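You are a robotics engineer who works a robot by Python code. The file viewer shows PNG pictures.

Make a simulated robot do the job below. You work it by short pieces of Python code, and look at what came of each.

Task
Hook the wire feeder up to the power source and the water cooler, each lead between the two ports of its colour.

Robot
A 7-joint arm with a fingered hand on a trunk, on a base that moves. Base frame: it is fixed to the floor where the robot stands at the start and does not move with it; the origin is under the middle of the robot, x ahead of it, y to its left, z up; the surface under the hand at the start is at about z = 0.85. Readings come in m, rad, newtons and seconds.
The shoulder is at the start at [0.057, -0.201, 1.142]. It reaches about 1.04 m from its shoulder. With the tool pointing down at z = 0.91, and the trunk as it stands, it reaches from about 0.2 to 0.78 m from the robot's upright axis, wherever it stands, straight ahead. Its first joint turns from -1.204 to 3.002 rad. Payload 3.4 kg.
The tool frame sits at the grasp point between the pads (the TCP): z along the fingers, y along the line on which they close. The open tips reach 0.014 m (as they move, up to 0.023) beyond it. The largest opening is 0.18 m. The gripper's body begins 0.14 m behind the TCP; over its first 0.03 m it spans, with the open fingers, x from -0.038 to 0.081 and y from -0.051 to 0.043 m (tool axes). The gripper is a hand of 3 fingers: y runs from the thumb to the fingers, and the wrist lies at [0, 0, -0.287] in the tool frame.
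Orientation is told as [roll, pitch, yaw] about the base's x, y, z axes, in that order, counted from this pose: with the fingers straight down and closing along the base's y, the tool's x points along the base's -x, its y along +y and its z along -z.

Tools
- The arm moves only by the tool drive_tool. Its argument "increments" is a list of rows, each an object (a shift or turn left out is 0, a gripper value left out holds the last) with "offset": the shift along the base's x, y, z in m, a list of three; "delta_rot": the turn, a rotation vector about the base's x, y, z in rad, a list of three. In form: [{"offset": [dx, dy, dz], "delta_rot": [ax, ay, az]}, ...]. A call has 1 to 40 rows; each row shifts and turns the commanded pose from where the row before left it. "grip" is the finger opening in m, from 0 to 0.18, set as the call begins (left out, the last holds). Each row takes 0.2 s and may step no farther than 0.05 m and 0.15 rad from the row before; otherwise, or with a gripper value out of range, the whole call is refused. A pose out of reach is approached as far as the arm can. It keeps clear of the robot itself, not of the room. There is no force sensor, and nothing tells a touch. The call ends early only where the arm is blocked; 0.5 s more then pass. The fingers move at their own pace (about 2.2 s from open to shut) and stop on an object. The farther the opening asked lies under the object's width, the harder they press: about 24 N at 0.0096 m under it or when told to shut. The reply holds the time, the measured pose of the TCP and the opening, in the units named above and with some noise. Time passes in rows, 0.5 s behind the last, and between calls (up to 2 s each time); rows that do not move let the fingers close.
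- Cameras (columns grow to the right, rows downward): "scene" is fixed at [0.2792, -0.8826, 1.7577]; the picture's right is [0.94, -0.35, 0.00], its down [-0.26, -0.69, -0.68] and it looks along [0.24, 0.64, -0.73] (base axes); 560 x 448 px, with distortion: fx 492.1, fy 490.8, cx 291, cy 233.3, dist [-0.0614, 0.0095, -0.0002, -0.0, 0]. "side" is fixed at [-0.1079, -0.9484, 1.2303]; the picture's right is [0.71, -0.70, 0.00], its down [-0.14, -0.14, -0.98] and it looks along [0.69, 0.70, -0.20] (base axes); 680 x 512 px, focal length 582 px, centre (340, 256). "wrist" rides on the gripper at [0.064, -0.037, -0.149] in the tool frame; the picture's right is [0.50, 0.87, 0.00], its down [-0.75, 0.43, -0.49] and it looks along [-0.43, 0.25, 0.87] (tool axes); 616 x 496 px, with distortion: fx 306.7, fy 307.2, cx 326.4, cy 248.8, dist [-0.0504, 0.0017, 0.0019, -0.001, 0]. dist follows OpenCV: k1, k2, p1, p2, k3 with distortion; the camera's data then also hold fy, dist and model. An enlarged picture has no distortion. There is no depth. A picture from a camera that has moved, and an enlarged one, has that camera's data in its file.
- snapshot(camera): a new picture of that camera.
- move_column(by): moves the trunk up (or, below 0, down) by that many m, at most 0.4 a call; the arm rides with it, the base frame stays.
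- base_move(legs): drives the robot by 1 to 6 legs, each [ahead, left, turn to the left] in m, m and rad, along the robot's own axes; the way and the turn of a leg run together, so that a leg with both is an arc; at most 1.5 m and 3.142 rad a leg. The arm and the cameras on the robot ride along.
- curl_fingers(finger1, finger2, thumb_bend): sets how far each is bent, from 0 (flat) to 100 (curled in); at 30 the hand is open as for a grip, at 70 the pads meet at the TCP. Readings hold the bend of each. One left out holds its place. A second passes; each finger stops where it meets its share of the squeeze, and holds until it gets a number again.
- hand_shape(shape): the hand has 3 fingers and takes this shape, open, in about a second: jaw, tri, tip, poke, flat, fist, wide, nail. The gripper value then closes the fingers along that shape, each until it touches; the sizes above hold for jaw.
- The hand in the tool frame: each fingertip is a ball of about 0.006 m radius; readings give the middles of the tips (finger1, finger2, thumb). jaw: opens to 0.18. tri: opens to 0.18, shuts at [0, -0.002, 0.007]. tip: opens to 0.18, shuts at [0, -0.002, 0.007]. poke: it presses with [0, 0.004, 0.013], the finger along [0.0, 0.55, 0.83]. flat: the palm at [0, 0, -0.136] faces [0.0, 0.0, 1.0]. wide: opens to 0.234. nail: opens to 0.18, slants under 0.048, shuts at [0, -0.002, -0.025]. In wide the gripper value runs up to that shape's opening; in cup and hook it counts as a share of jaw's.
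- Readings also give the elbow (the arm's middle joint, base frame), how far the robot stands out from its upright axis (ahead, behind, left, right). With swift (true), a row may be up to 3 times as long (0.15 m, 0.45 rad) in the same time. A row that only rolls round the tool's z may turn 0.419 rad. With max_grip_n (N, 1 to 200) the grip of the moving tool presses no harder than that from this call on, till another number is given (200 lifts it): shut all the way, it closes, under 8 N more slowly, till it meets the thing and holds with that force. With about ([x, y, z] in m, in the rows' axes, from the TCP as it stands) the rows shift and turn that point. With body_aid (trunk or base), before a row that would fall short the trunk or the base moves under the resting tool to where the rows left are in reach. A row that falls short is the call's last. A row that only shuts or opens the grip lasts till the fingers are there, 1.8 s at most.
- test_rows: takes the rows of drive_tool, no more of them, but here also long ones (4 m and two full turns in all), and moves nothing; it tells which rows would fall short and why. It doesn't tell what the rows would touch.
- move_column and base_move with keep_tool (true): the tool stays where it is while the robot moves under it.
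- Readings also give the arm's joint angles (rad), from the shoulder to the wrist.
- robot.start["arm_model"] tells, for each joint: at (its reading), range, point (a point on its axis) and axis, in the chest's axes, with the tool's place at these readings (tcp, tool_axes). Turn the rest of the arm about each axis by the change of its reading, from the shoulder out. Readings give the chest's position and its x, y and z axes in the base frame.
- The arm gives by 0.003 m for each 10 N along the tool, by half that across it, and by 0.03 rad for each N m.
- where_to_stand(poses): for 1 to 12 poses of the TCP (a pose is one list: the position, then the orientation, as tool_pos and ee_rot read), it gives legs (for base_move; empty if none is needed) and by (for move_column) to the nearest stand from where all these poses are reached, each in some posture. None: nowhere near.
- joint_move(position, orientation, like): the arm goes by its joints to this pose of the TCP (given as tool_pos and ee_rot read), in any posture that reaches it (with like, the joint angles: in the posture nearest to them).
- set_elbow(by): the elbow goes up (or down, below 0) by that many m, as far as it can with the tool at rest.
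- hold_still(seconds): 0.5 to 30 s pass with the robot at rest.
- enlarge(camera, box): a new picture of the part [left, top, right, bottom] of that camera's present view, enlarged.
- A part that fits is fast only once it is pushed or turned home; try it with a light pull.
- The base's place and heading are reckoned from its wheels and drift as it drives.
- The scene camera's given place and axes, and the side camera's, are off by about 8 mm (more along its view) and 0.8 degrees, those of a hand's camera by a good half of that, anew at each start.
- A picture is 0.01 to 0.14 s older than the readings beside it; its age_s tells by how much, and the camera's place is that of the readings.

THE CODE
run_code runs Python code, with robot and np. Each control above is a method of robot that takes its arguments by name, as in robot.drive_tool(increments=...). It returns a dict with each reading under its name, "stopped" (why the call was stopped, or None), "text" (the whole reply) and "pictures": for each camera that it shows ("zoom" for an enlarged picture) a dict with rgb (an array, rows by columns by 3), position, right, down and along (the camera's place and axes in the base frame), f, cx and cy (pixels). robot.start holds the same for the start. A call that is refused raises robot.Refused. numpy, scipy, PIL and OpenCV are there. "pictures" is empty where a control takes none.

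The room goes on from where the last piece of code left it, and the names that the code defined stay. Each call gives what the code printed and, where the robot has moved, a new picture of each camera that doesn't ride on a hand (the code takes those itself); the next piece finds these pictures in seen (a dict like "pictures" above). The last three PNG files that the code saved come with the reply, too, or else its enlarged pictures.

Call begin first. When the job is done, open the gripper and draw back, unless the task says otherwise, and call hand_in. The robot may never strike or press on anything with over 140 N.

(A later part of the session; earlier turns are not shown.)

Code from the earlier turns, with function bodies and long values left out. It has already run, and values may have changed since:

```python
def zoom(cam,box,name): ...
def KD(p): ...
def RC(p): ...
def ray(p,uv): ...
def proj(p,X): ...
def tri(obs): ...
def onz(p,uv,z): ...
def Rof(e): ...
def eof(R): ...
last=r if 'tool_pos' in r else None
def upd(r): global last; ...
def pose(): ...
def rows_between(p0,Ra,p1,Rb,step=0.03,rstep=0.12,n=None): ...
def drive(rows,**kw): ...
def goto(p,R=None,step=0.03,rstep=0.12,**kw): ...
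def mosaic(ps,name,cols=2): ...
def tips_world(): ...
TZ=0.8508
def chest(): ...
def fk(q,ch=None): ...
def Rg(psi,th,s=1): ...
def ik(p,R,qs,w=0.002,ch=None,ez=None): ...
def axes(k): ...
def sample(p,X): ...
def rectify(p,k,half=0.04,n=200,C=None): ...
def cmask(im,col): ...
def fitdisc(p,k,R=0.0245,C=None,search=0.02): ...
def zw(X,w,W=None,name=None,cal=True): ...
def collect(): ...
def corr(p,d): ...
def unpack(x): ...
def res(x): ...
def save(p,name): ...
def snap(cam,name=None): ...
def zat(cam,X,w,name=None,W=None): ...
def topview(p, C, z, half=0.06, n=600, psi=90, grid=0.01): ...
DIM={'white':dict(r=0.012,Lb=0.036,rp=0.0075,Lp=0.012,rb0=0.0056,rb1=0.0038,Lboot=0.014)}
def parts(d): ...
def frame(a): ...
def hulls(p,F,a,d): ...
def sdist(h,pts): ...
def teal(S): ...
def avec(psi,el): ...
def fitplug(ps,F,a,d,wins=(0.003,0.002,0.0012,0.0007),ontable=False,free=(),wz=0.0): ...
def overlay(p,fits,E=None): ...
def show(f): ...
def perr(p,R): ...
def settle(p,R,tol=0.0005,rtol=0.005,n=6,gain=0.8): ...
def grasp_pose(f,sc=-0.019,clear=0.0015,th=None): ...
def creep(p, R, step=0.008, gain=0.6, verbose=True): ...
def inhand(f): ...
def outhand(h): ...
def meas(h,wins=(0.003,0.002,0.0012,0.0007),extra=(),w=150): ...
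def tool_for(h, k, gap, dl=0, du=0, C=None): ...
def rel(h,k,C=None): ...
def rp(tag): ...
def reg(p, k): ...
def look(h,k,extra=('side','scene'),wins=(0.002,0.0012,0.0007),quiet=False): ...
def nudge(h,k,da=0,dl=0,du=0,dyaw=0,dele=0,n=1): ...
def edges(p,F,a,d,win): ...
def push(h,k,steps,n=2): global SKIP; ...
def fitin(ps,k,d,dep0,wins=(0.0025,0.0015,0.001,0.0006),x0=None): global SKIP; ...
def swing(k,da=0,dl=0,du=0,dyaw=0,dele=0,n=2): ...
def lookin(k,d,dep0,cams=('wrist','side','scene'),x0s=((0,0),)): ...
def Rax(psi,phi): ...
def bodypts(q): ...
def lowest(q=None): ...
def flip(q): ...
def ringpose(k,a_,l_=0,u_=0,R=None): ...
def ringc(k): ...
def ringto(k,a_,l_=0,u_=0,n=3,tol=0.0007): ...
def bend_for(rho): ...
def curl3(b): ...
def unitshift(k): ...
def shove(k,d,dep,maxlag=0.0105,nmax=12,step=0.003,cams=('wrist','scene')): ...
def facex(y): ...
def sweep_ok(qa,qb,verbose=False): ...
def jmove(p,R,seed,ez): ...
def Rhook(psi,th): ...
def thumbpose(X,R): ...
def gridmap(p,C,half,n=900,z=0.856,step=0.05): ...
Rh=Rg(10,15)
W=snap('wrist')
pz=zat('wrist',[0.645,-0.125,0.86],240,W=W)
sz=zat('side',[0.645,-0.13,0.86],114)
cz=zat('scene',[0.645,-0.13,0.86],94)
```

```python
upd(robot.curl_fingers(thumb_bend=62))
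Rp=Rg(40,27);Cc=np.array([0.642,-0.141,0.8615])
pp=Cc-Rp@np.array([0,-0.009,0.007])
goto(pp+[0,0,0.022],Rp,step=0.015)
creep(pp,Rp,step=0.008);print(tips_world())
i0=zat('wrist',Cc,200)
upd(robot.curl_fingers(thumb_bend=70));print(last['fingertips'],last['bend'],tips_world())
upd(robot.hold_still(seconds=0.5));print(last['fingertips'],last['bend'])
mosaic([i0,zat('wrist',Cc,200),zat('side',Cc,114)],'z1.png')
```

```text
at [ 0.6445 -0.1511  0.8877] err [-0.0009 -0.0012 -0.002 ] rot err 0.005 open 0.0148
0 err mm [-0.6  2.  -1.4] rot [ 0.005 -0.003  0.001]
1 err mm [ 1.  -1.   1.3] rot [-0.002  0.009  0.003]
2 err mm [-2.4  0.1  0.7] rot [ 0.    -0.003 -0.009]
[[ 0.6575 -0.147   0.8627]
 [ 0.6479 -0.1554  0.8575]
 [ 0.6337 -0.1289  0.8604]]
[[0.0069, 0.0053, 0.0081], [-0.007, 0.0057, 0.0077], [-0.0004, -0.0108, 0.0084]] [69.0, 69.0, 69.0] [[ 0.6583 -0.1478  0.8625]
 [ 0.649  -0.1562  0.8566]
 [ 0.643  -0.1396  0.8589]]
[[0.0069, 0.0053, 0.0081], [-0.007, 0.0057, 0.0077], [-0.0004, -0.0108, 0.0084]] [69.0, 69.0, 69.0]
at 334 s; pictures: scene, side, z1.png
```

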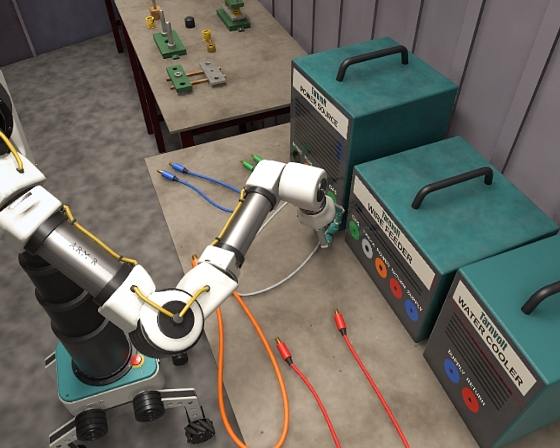

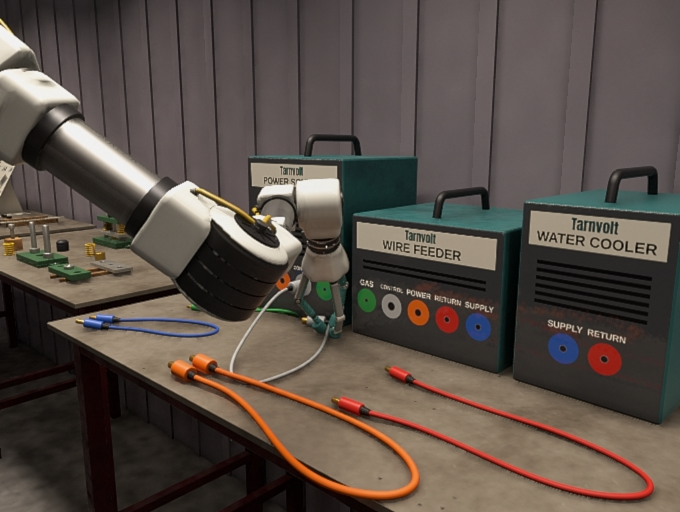

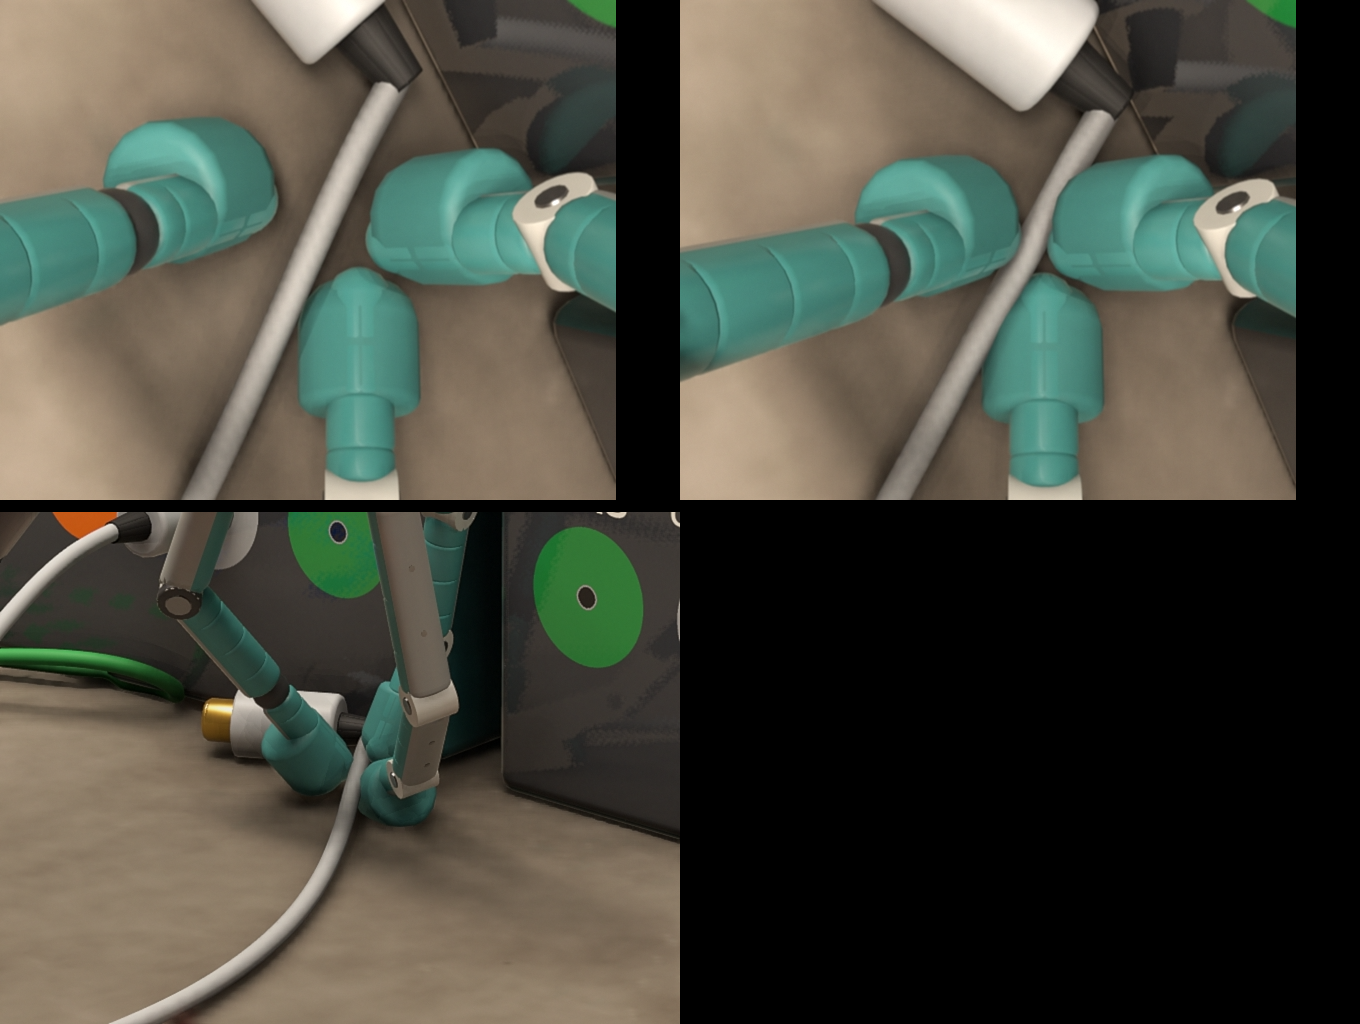

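```python
p0,_=pose()
goto(p0+[-0.02,-0.015,0.006],Rp,step=0.008)
goto([0.585,-0.22,0.885],Rg(25,27),step=0.012,rstep=0.06)
i0=snap('wrist')
goto([0.575,-0.27,0.935],Rg(3,27),step=0.012,rstep=0.06)
print(last['fingertips'],last['joint angles'],lowest())
mosaic([i0,snap('wrist'),zat('side',[0.6,-0.27,0.9],150),zat('scene',[0.6,-0.27,0.9],130)],'z1.png')
```

```text
at [ 0.6263 -0.1654  0.8737] err [-0.0011 -0.0003  0.0011] rot err 0.003 open 0.0024
at [ 0.5841 -0.2192  0.8862] err [-0.0009  0.0008  0.0012] rot err 0.005 open 0.0022
at [ 0.5768 -0.2707  0.9371] err [ 0.0018 -0.0007  0.0021] rot err 0.003 open 0.0022
[[0.0069, 0.0053, 0.0081], [-0.0073, 0.0067, 0.0081], [-0.0004, -0.0108, 0.0084]] [0.482, 0.902, -0.723, 2.147, 0.646, -1.454, 2.407] {'elbow': 0.17, 'wrist': 0.274, 'fore': 0.266}
at 339 s; pictures: scene, side, z1.png
```

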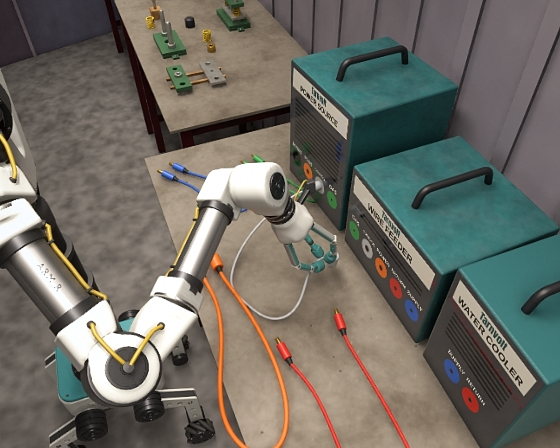

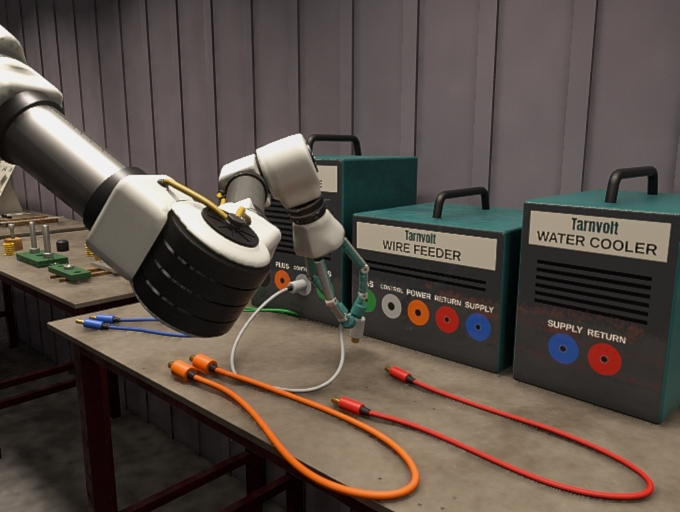

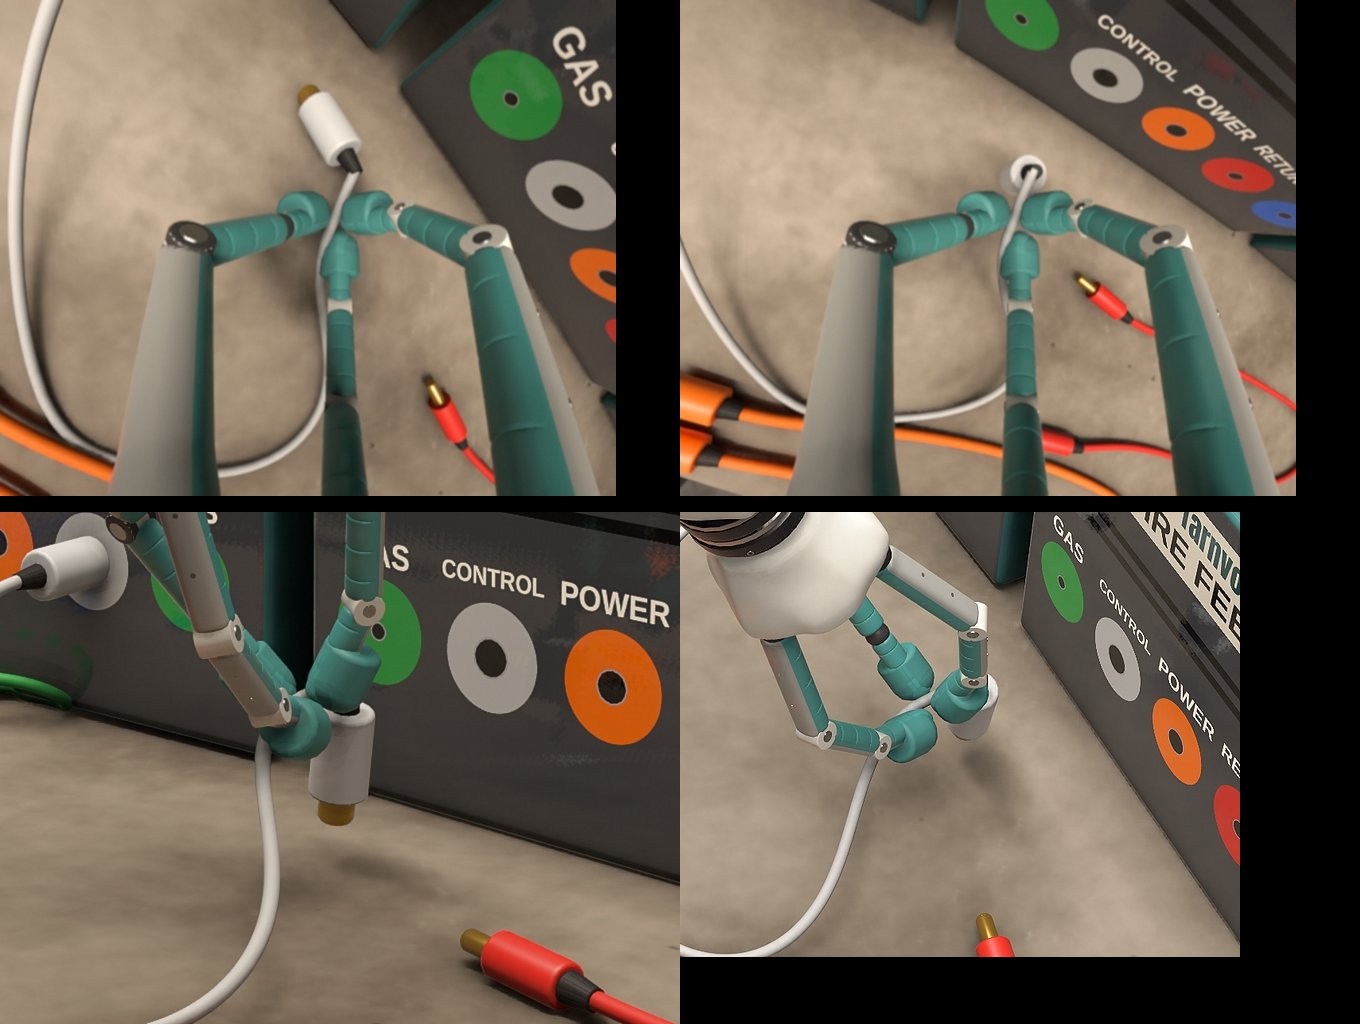

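```python
Rp=Rg(3,27)
goto([0.615,-0.275,0.935],Rp,step=0.008)
upd(robot.hold_still(seconds=1))
goto([0.610,-0.275,0.917],Rp,step=0.005)
rows=[]
pts=[np.array([0.610-0.062*np.sin(t),-0.275,0.869+0.048*np.cos(t)]) for t in np.linspace(0,np.pi/2,13)]
drive([{'offset':(b-a_).tolist()} for a_,b in zip(pts[:-1],pts[1:])])
print(last['tool_pos'],tips_world())
W=snap('wrist')
mosaic([W,zat('side',[0.6,-0.27,0.88],150),gridmap(W,[0.6,-0.27],0.08,n=500,z=0.862,step=0.02)],'z1.png')
```

```text
at [ 0.6142 -0.275   0.9337] err [-0.0008  0.     -0.0013] rot err 0.003 open 0.0022
at [ 0.6101 -0.276   0.9156] err [ 0.0001 -0.001  -0.0014] rot err 0.006 open 0.0022
[0.5472, -0.276, 0.8668] [[ 0.5573 -0.2808  0.8627]
 [ 0.5447 -0.2829  0.8563]
 [ 0.5501 -0.2651  0.8591]]
at 348 s; pictures: scene, side, z1.png
```

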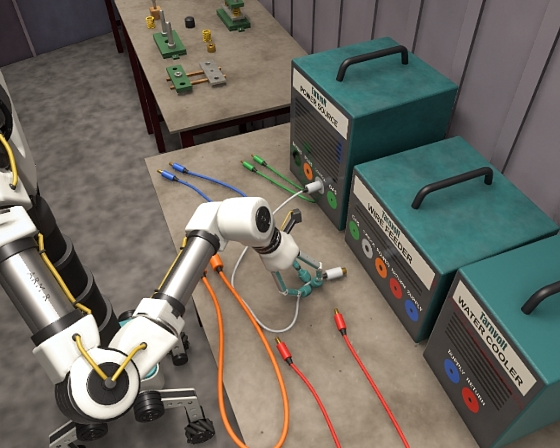

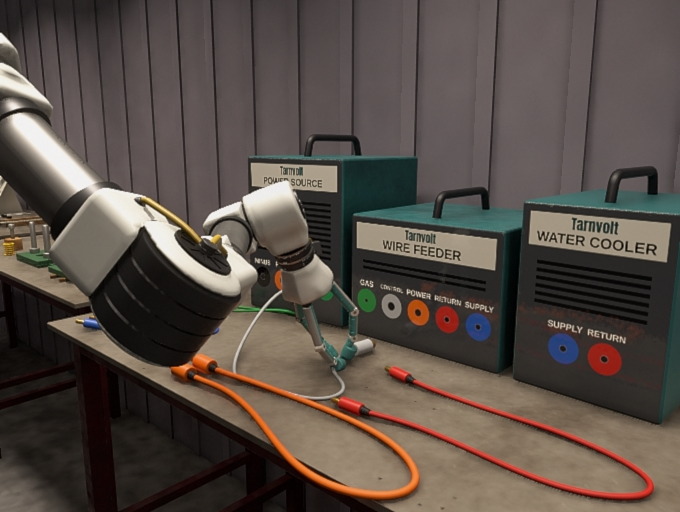

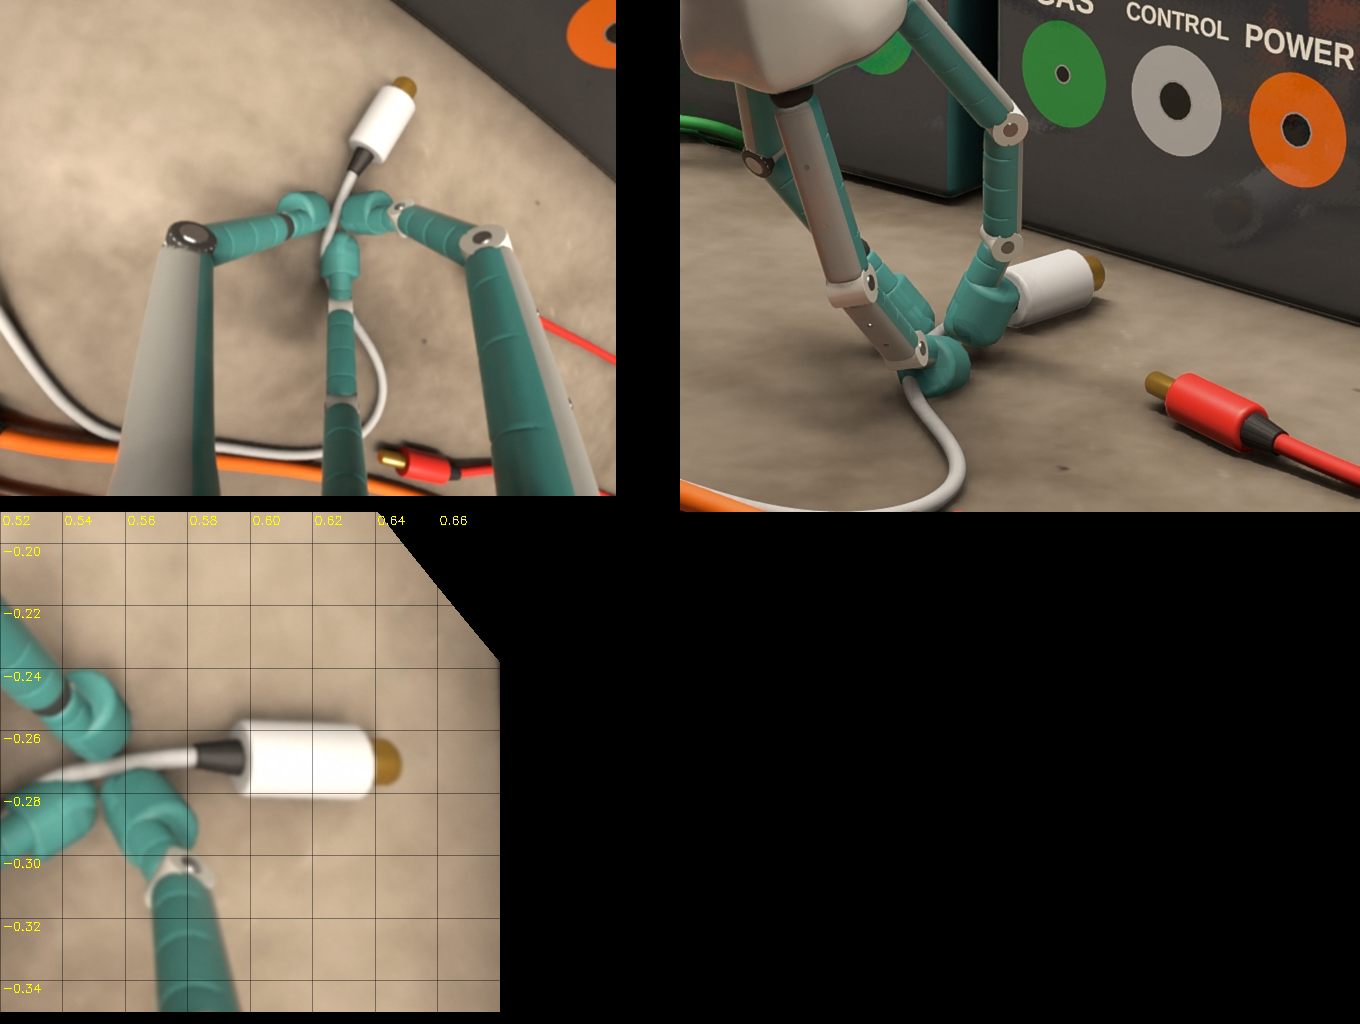

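```python
drive([{'offset':[0.004,0,0.0006]}]*3)
upd(robot.curl_fingers(finger1=68.5,finger2=68.5,thumb_bend=58))
W0=snap('wrist')
upd(robot.hold_still(seconds=1.5))
W=snap('wrist')
mosaic([W0,W,gridmap(W,[0.62,-0.27],0.08,n=500,z=0.862,step=0.02)],'z1.png')
```

```text
at 351 s; pictures: scene, side, z1.png
```

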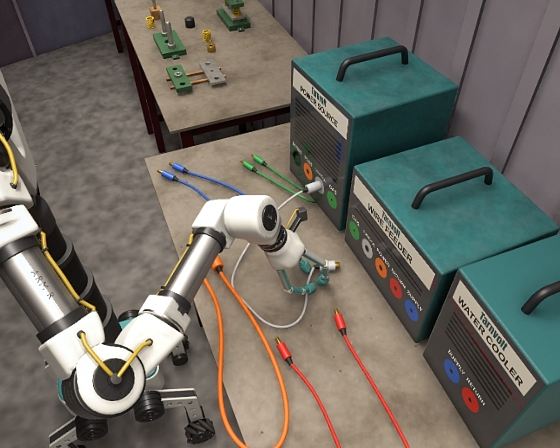

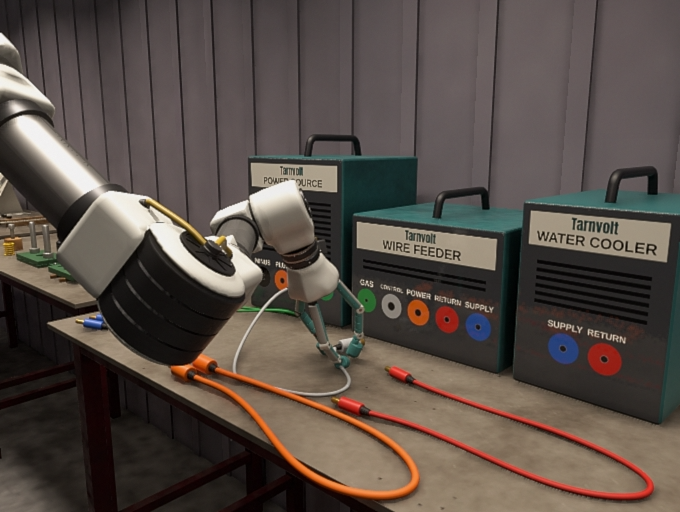

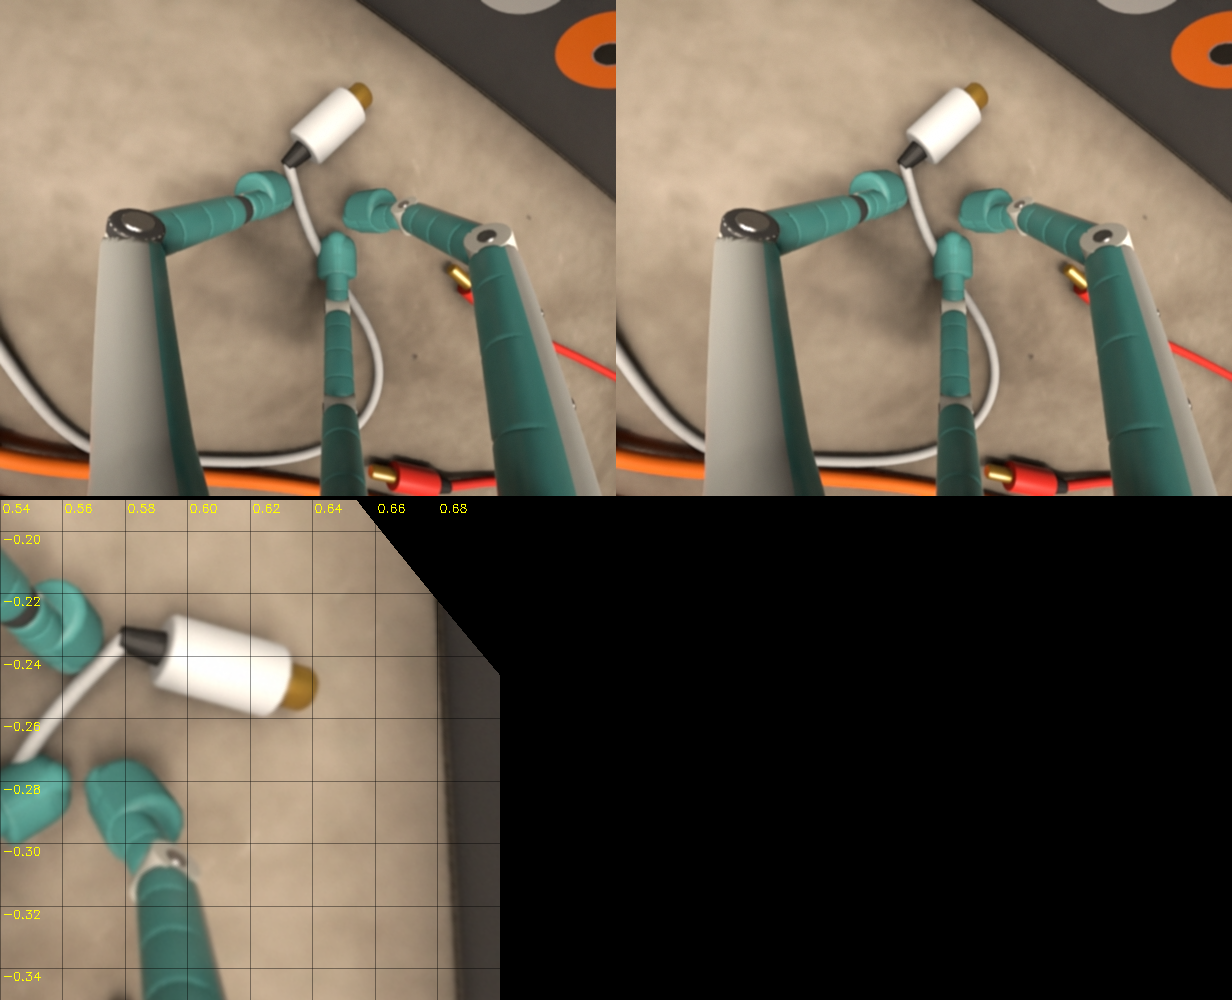

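```python
print(tips_world())
upd(robot.curl_fingers(thumb_bend=52));upd(robot.hold_still(seconds=1));print(tips_world())
W=snap('wrist')
mosaic([W,gridmap(W,[0.60,-0.25],0.08,n=500,z=0.862,step=0.02)],'z1.png')
```

```text
[[ 0.5713 -0.2809  0.8672]
 [ 0.5556 -0.2803  0.8604]
 [ 0.5607 -0.2389  0.8632]]
[[ 0.5713 -0.2809  0.8672]
 [ 0.5556 -0.2803  0.8604]
 [ 0.5605 -0.2281  0.8643]]
at 353 s; pictures: scene, side, z1.png
```

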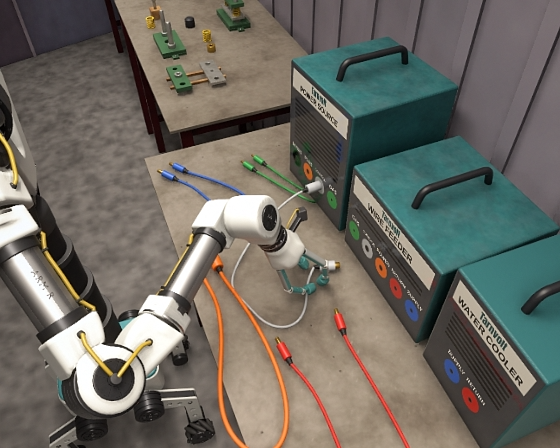

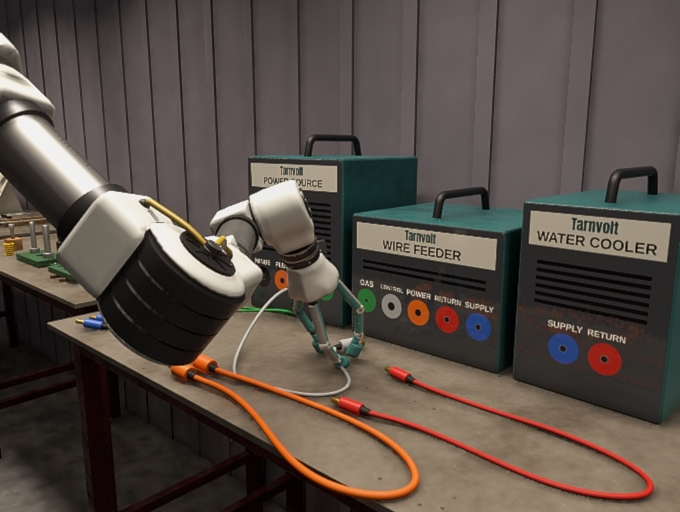

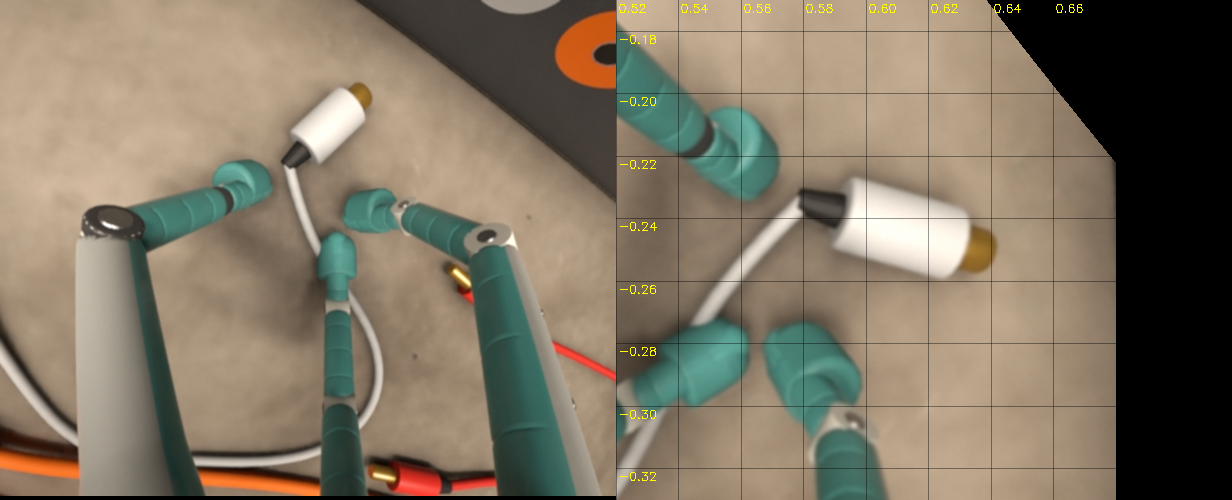

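```python
def findplug(col,F0,psi,w=170,free=(),wins=(0.004,0.003,0.002,0.0012,0.0007),W=None):
    d=DIM[col];F0=np.array([F0[0],F0[1],TZ+d['r']]);a=avec(np.radians(psi),0)
    pz=zat('wrist',F0-0.018*a,w,W=W);f=fitplug([pz],F0,a,d,ontable=True,free=free,wins=wins);show(f)
    return f,overlay(pz,[f],f['E'][0])
f,o0=findplug('white',[0.630,-0.2485],-15)
pg,Rgr=grasp_pose(f,sc=-0.021,clear=0.005)
p0,Ra=pose()
goto(p0+[0.004,0.010,0.002],Ra,step=0.006)
goto(pg+[0,0.002,0.002],Rgr,step=0.008,rstep=0.05)
f,o1=findplug('white',f['F'],f['psi'],w=200,wins=(0.008,0.005,0.003,0.002,0.001))
mosaic([o0,o1,snap('wrist')],'z1.png')
```

```text
F [ 0.626  -0.2475  0.8627] psi -15.8 el -0.0 n [207] med 0.03 {'r': 0.0118, 'Lb': 0.0359, 'rp': 0.0072, 'Lp': 0.0119, 'rb0': 0.0058, 'rb1': 0.0038, 'Lboot': 0.0137}
at [ 0.5645 -0.2661  0.8709] err [ 0.0008 -0.0007 -0.0014] rot err 0.002 open 0.0383
at [ 0.5949 -0.2543  0.8714] err [-0.0019  0.0014  0.    ] rot err 0.007 open 0.0384
F [ 0.6207 -0.2617  0.8626] psi -58.8 el 0.0 n [12] med 0.00 {'r': 0.0118, 'Lb': 0.0359, 'rp': 0.0072, 'Lp': 0.0119, 'rb0': 0.0058, 'rb1': 0.0038, 'Lboot': 0.0137}
at 356 s; pictures: scene, side, z1.png
```

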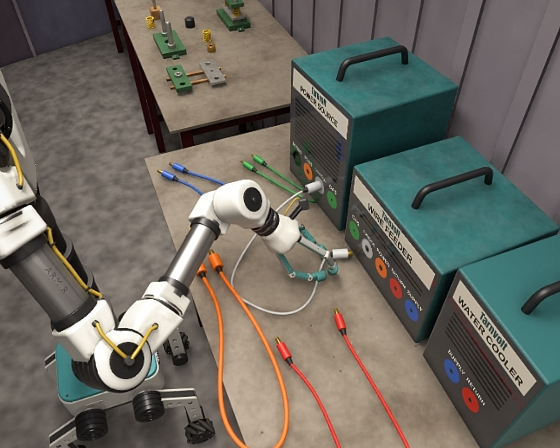

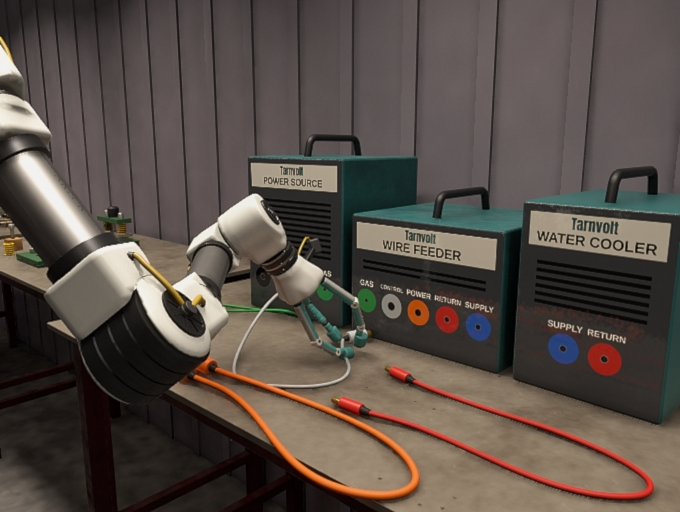

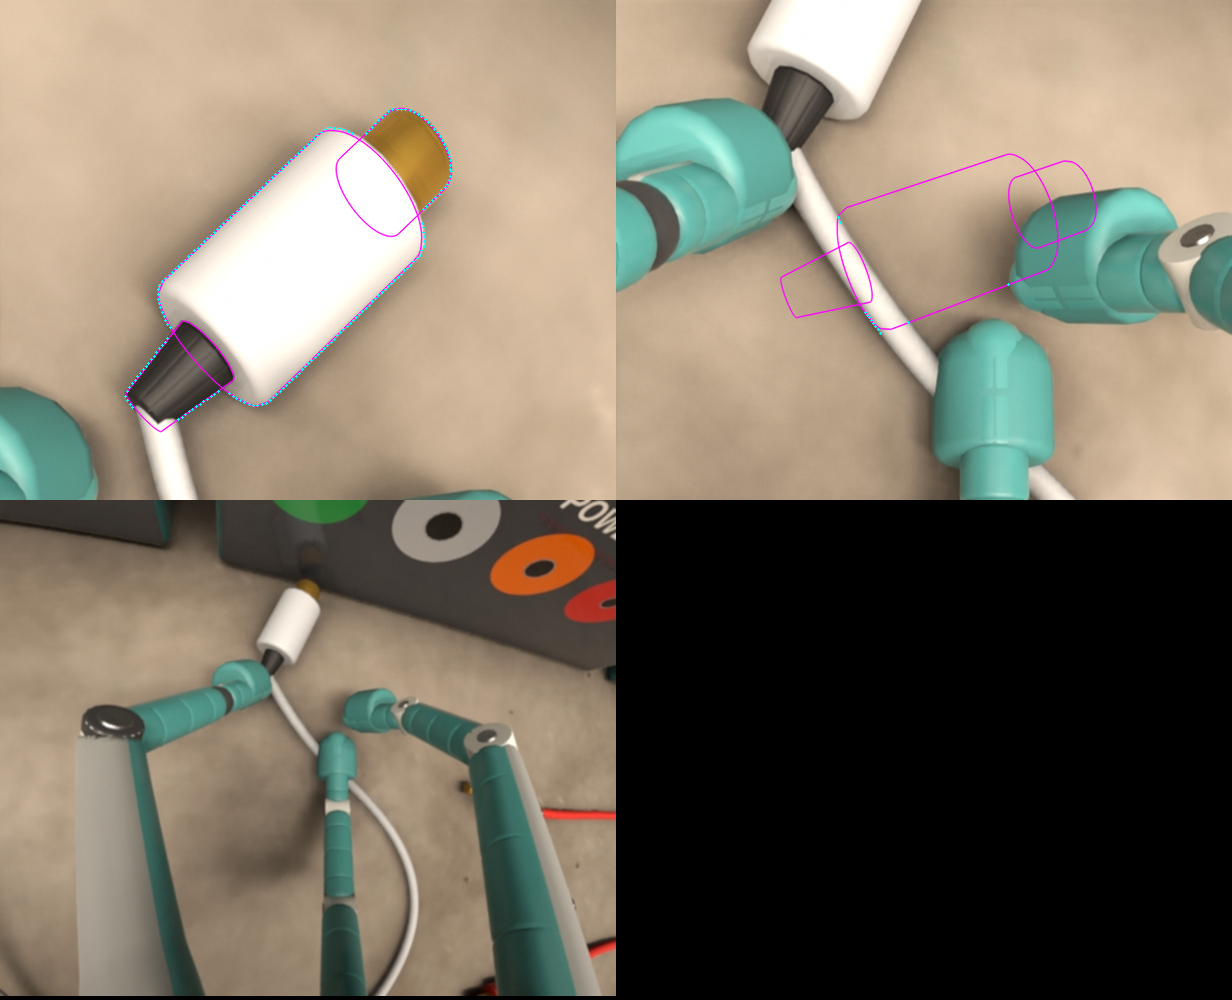

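```python
p0,Ra=pose()
goto(p0+[0,0,0.008],Ra,step=0.002)
upd(robot.hold_still(seconds=0.5))
goto(p0+[0,0,0.035],Ra,step=0.008)
upd(robot.hold_still(seconds=1))
W=snap('wrist')
mosaic([W,gridmap(W,[0.63,-0.2],0.08,n=500,z=0.862,step=0.02)],'z1.png')
```

```text
at [ 0.5957 -0.2557  0.8805] err [ 0.0008 -0.0014  0.0011] rot err 0.003 open 0.0384
at [ 0.5944 -0.2559  0.9059] err [-0.0005 -0.0016 -0.0005] rot err 0.003 open 0.0384
at 360 s; pictures: scene, side, z1.png
```

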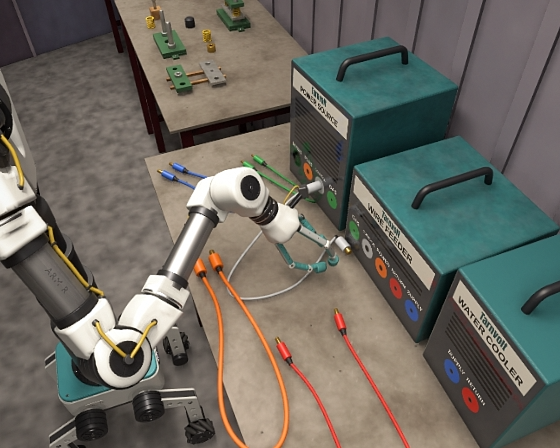

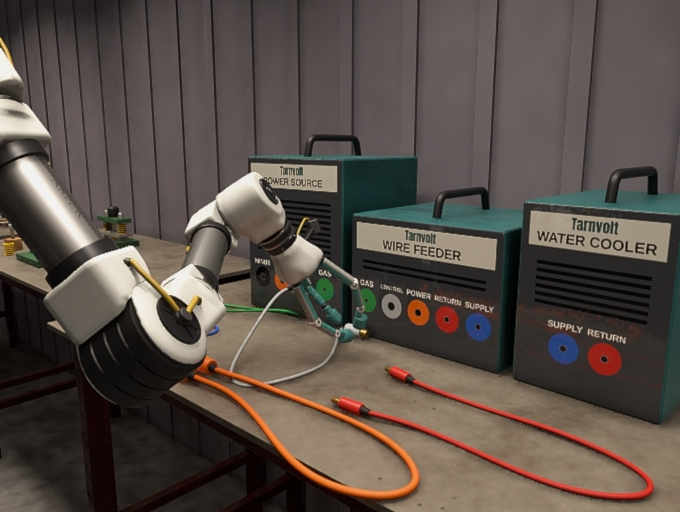

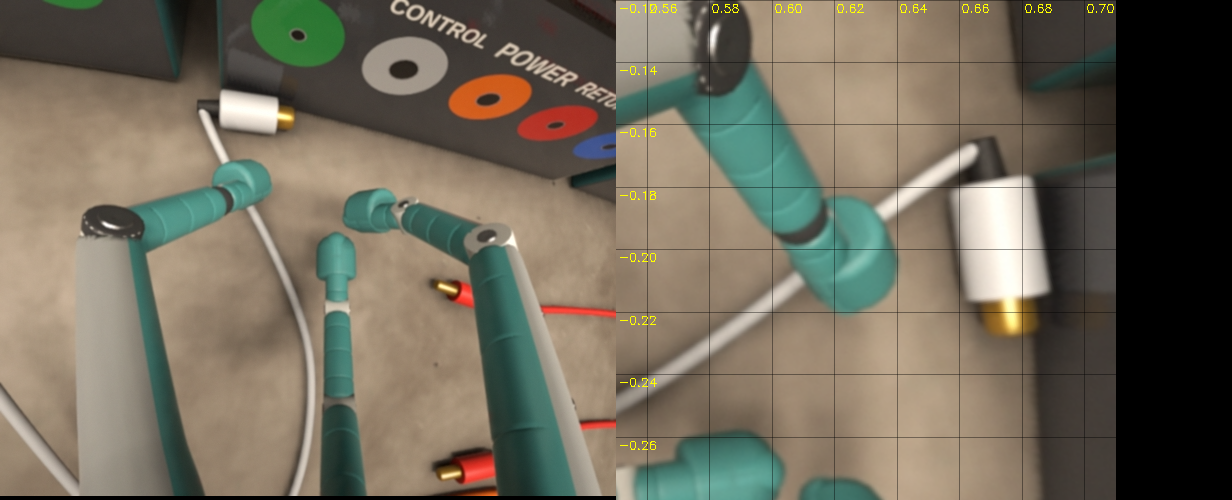

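```python
def pinch(Cc,psi,th=27,zc=0.8622):
    upd(robot.curl_fingers(finger1=69.5,finger2=69.5,thumb_bend=62))
    Rp=Rg(psi,th);Cc=np.array([Cc[0],Cc[1],zc]);pp=Cc-Rp@np.array([0,-0.009,0.007])
    goto(pp+[0,0,0.025],Rp,step=0.015)
    creep(pp,Rp,step=0.008,verbose=False);print(tips_world())
    i0=zat('wrist',Cc,220)
    upd(robot.curl_fingers(thumb_bend=70));print(last['fingertips'],last['bend'])
    return Rp,[i0,zat('wrist',Cc,220)]
goto([0.60,-0.23,0.92],Rg(30,27),step=0.015)
Rp,o=pinch([0.629,-0.1935],35)
mosaic(o,'z1.png')
```

```text
at [ 0.6012 -0.2266  0.9201] err [0.0012 0.0034 0.0001] rot err 0.006 open 0.0384
at [ 0.6302 -0.2047  0.8931] err [-0.0014 -0.002  -0.0003] rot err 0.005 open 0.0143
[[ 0.643  -0.201   0.8652]
 [ 0.6308 -0.2081  0.8595]
 [ 0.6192 -0.1814  0.8626]]
[[0.0079, 0.0053, 0.008], [-0.0073, 0.0058, 0.0073], [-0.0001, -0.009, 0.0081]] [69.0, 69.0, 70.0]
at 369 s; pictures: scene, side, z1.png
```

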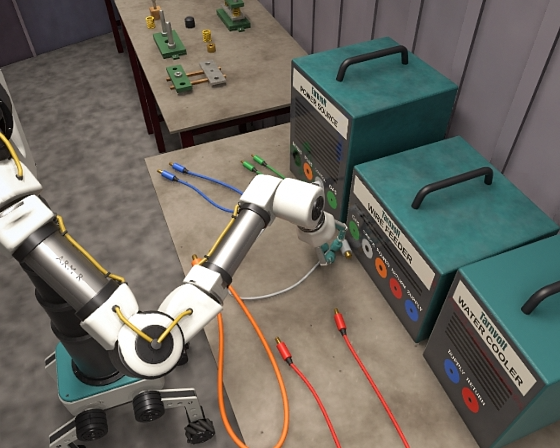

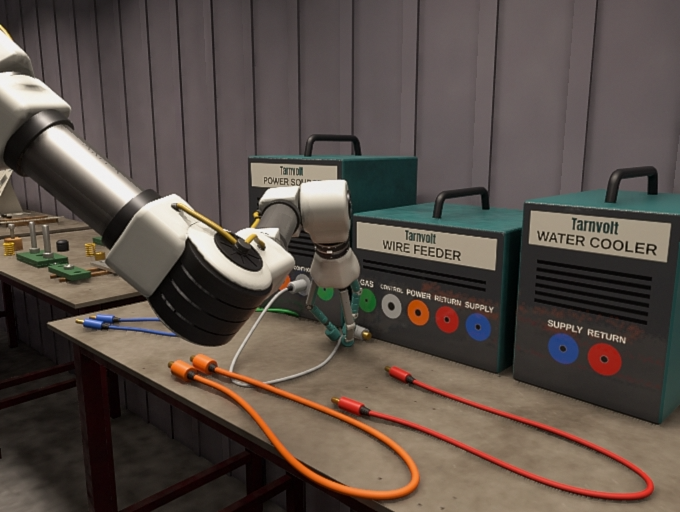

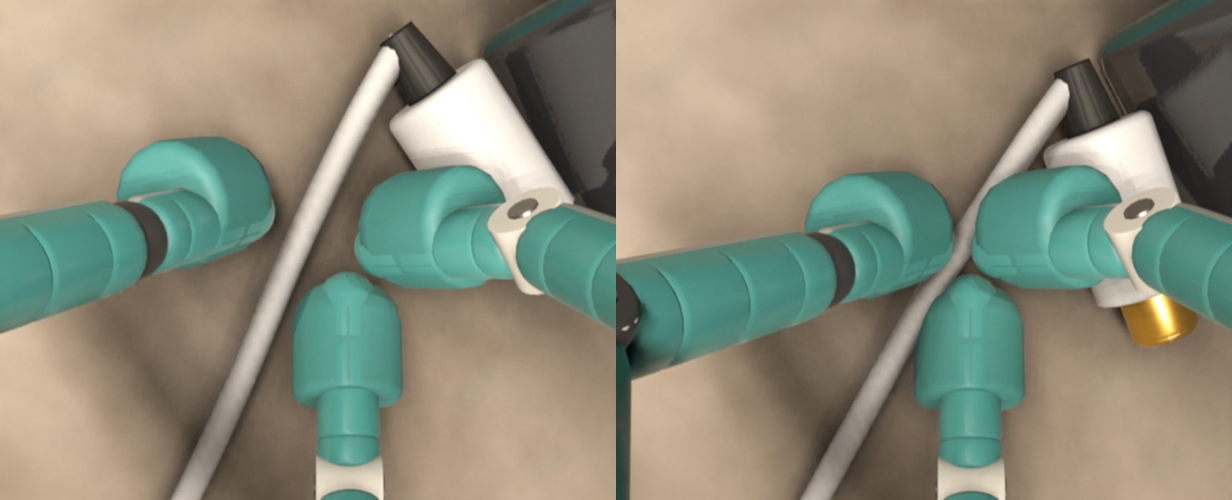

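```python
p0,_=pose()
goto(p0+[-0.02,-0.015,0.015],Rp,step=0.008)
Rp=Rg(52,27)
goto([0.56,-0.265,0.95],Rp,step=0.012,rstep=0.06)
upd(robot.hold_still(seconds=1.5))
print(last['fingertips'],lowest())
i0=snap('wrist');i1=zat('side',[0.58,-0.24,0.9],150);i2=zat('scene',[0.58,-0.24,0.9],130)
mosaic([i0,i1,i2],'z1.png')
```

```text
at [ 0.6112 -0.2196  0.8844] err [ 0.0001 -0.0021  0.0008] rot err 0.004 open 0.0006
at [ 0.5605 -0.2632  0.9517] err [0.0005 0.0018 0.0017] rot err 0.003 open 0.0
[[0.0079, 0.0053, 0.008], [-0.0073, 0.0048, 0.0077], [0.0, -0.0073, 0.0068]] {'elbow': 0.21, 'wrist': 0.29, 'fore': 0.31}
at 373 s; pictures: scene, side, z1.png
```

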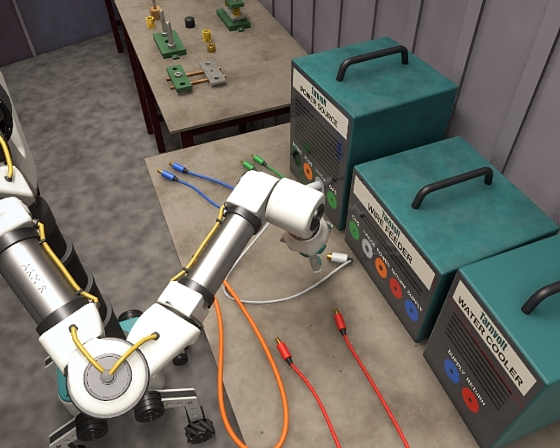

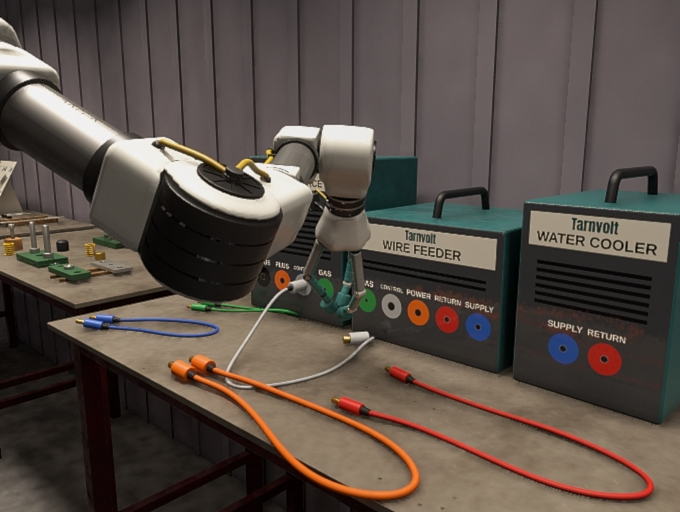

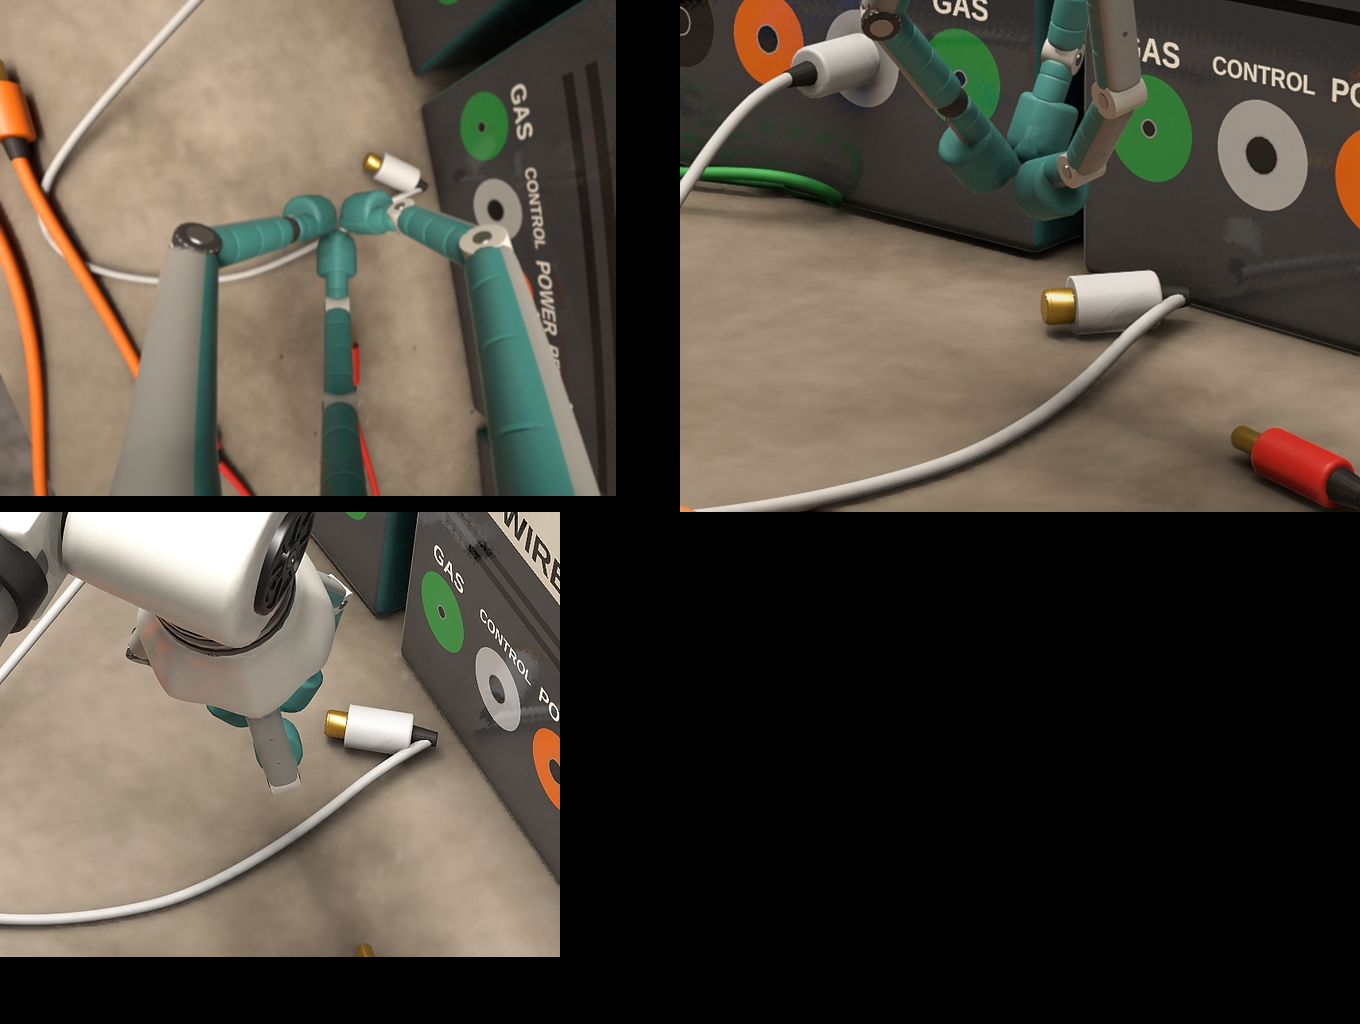

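```python
upd(robot.curl_fingers(finger1=69,finger2=69,thumb_bend=55))
goto([0.56,-0.25,1.0],Rg(100,5));
goto([0.62,-0.235,0.93],Rg(150,-30),step=0.015);print(last['joint angles'],lowest())
W=snap('wrist');
mosaic([W,gridmap(W,[0.63,-0.24],0.07,n=500,z=0.862,step=0.02),zat('scene',[0.63,-0.24,0.87],130)],'z1.png')
```

```text
at [ 0.5592 -0.2509  0.9993] err [-0.0008 -0.0009 -0.0007] rot err 0.007 open 0.0299
at [ 0.6193 -0.2339  0.9289] err [-0.0007  0.0011 -0.0011] rot err 0.008 open 0.0299
[0.995, 0.785, -1.37, 1.977, 0.595, -1.588, 0.117] {'elbow': 0.23, 'wrist': 0.259, 'fore': 0.241}
at 379 s; pictures: scene, side, z1.png
```

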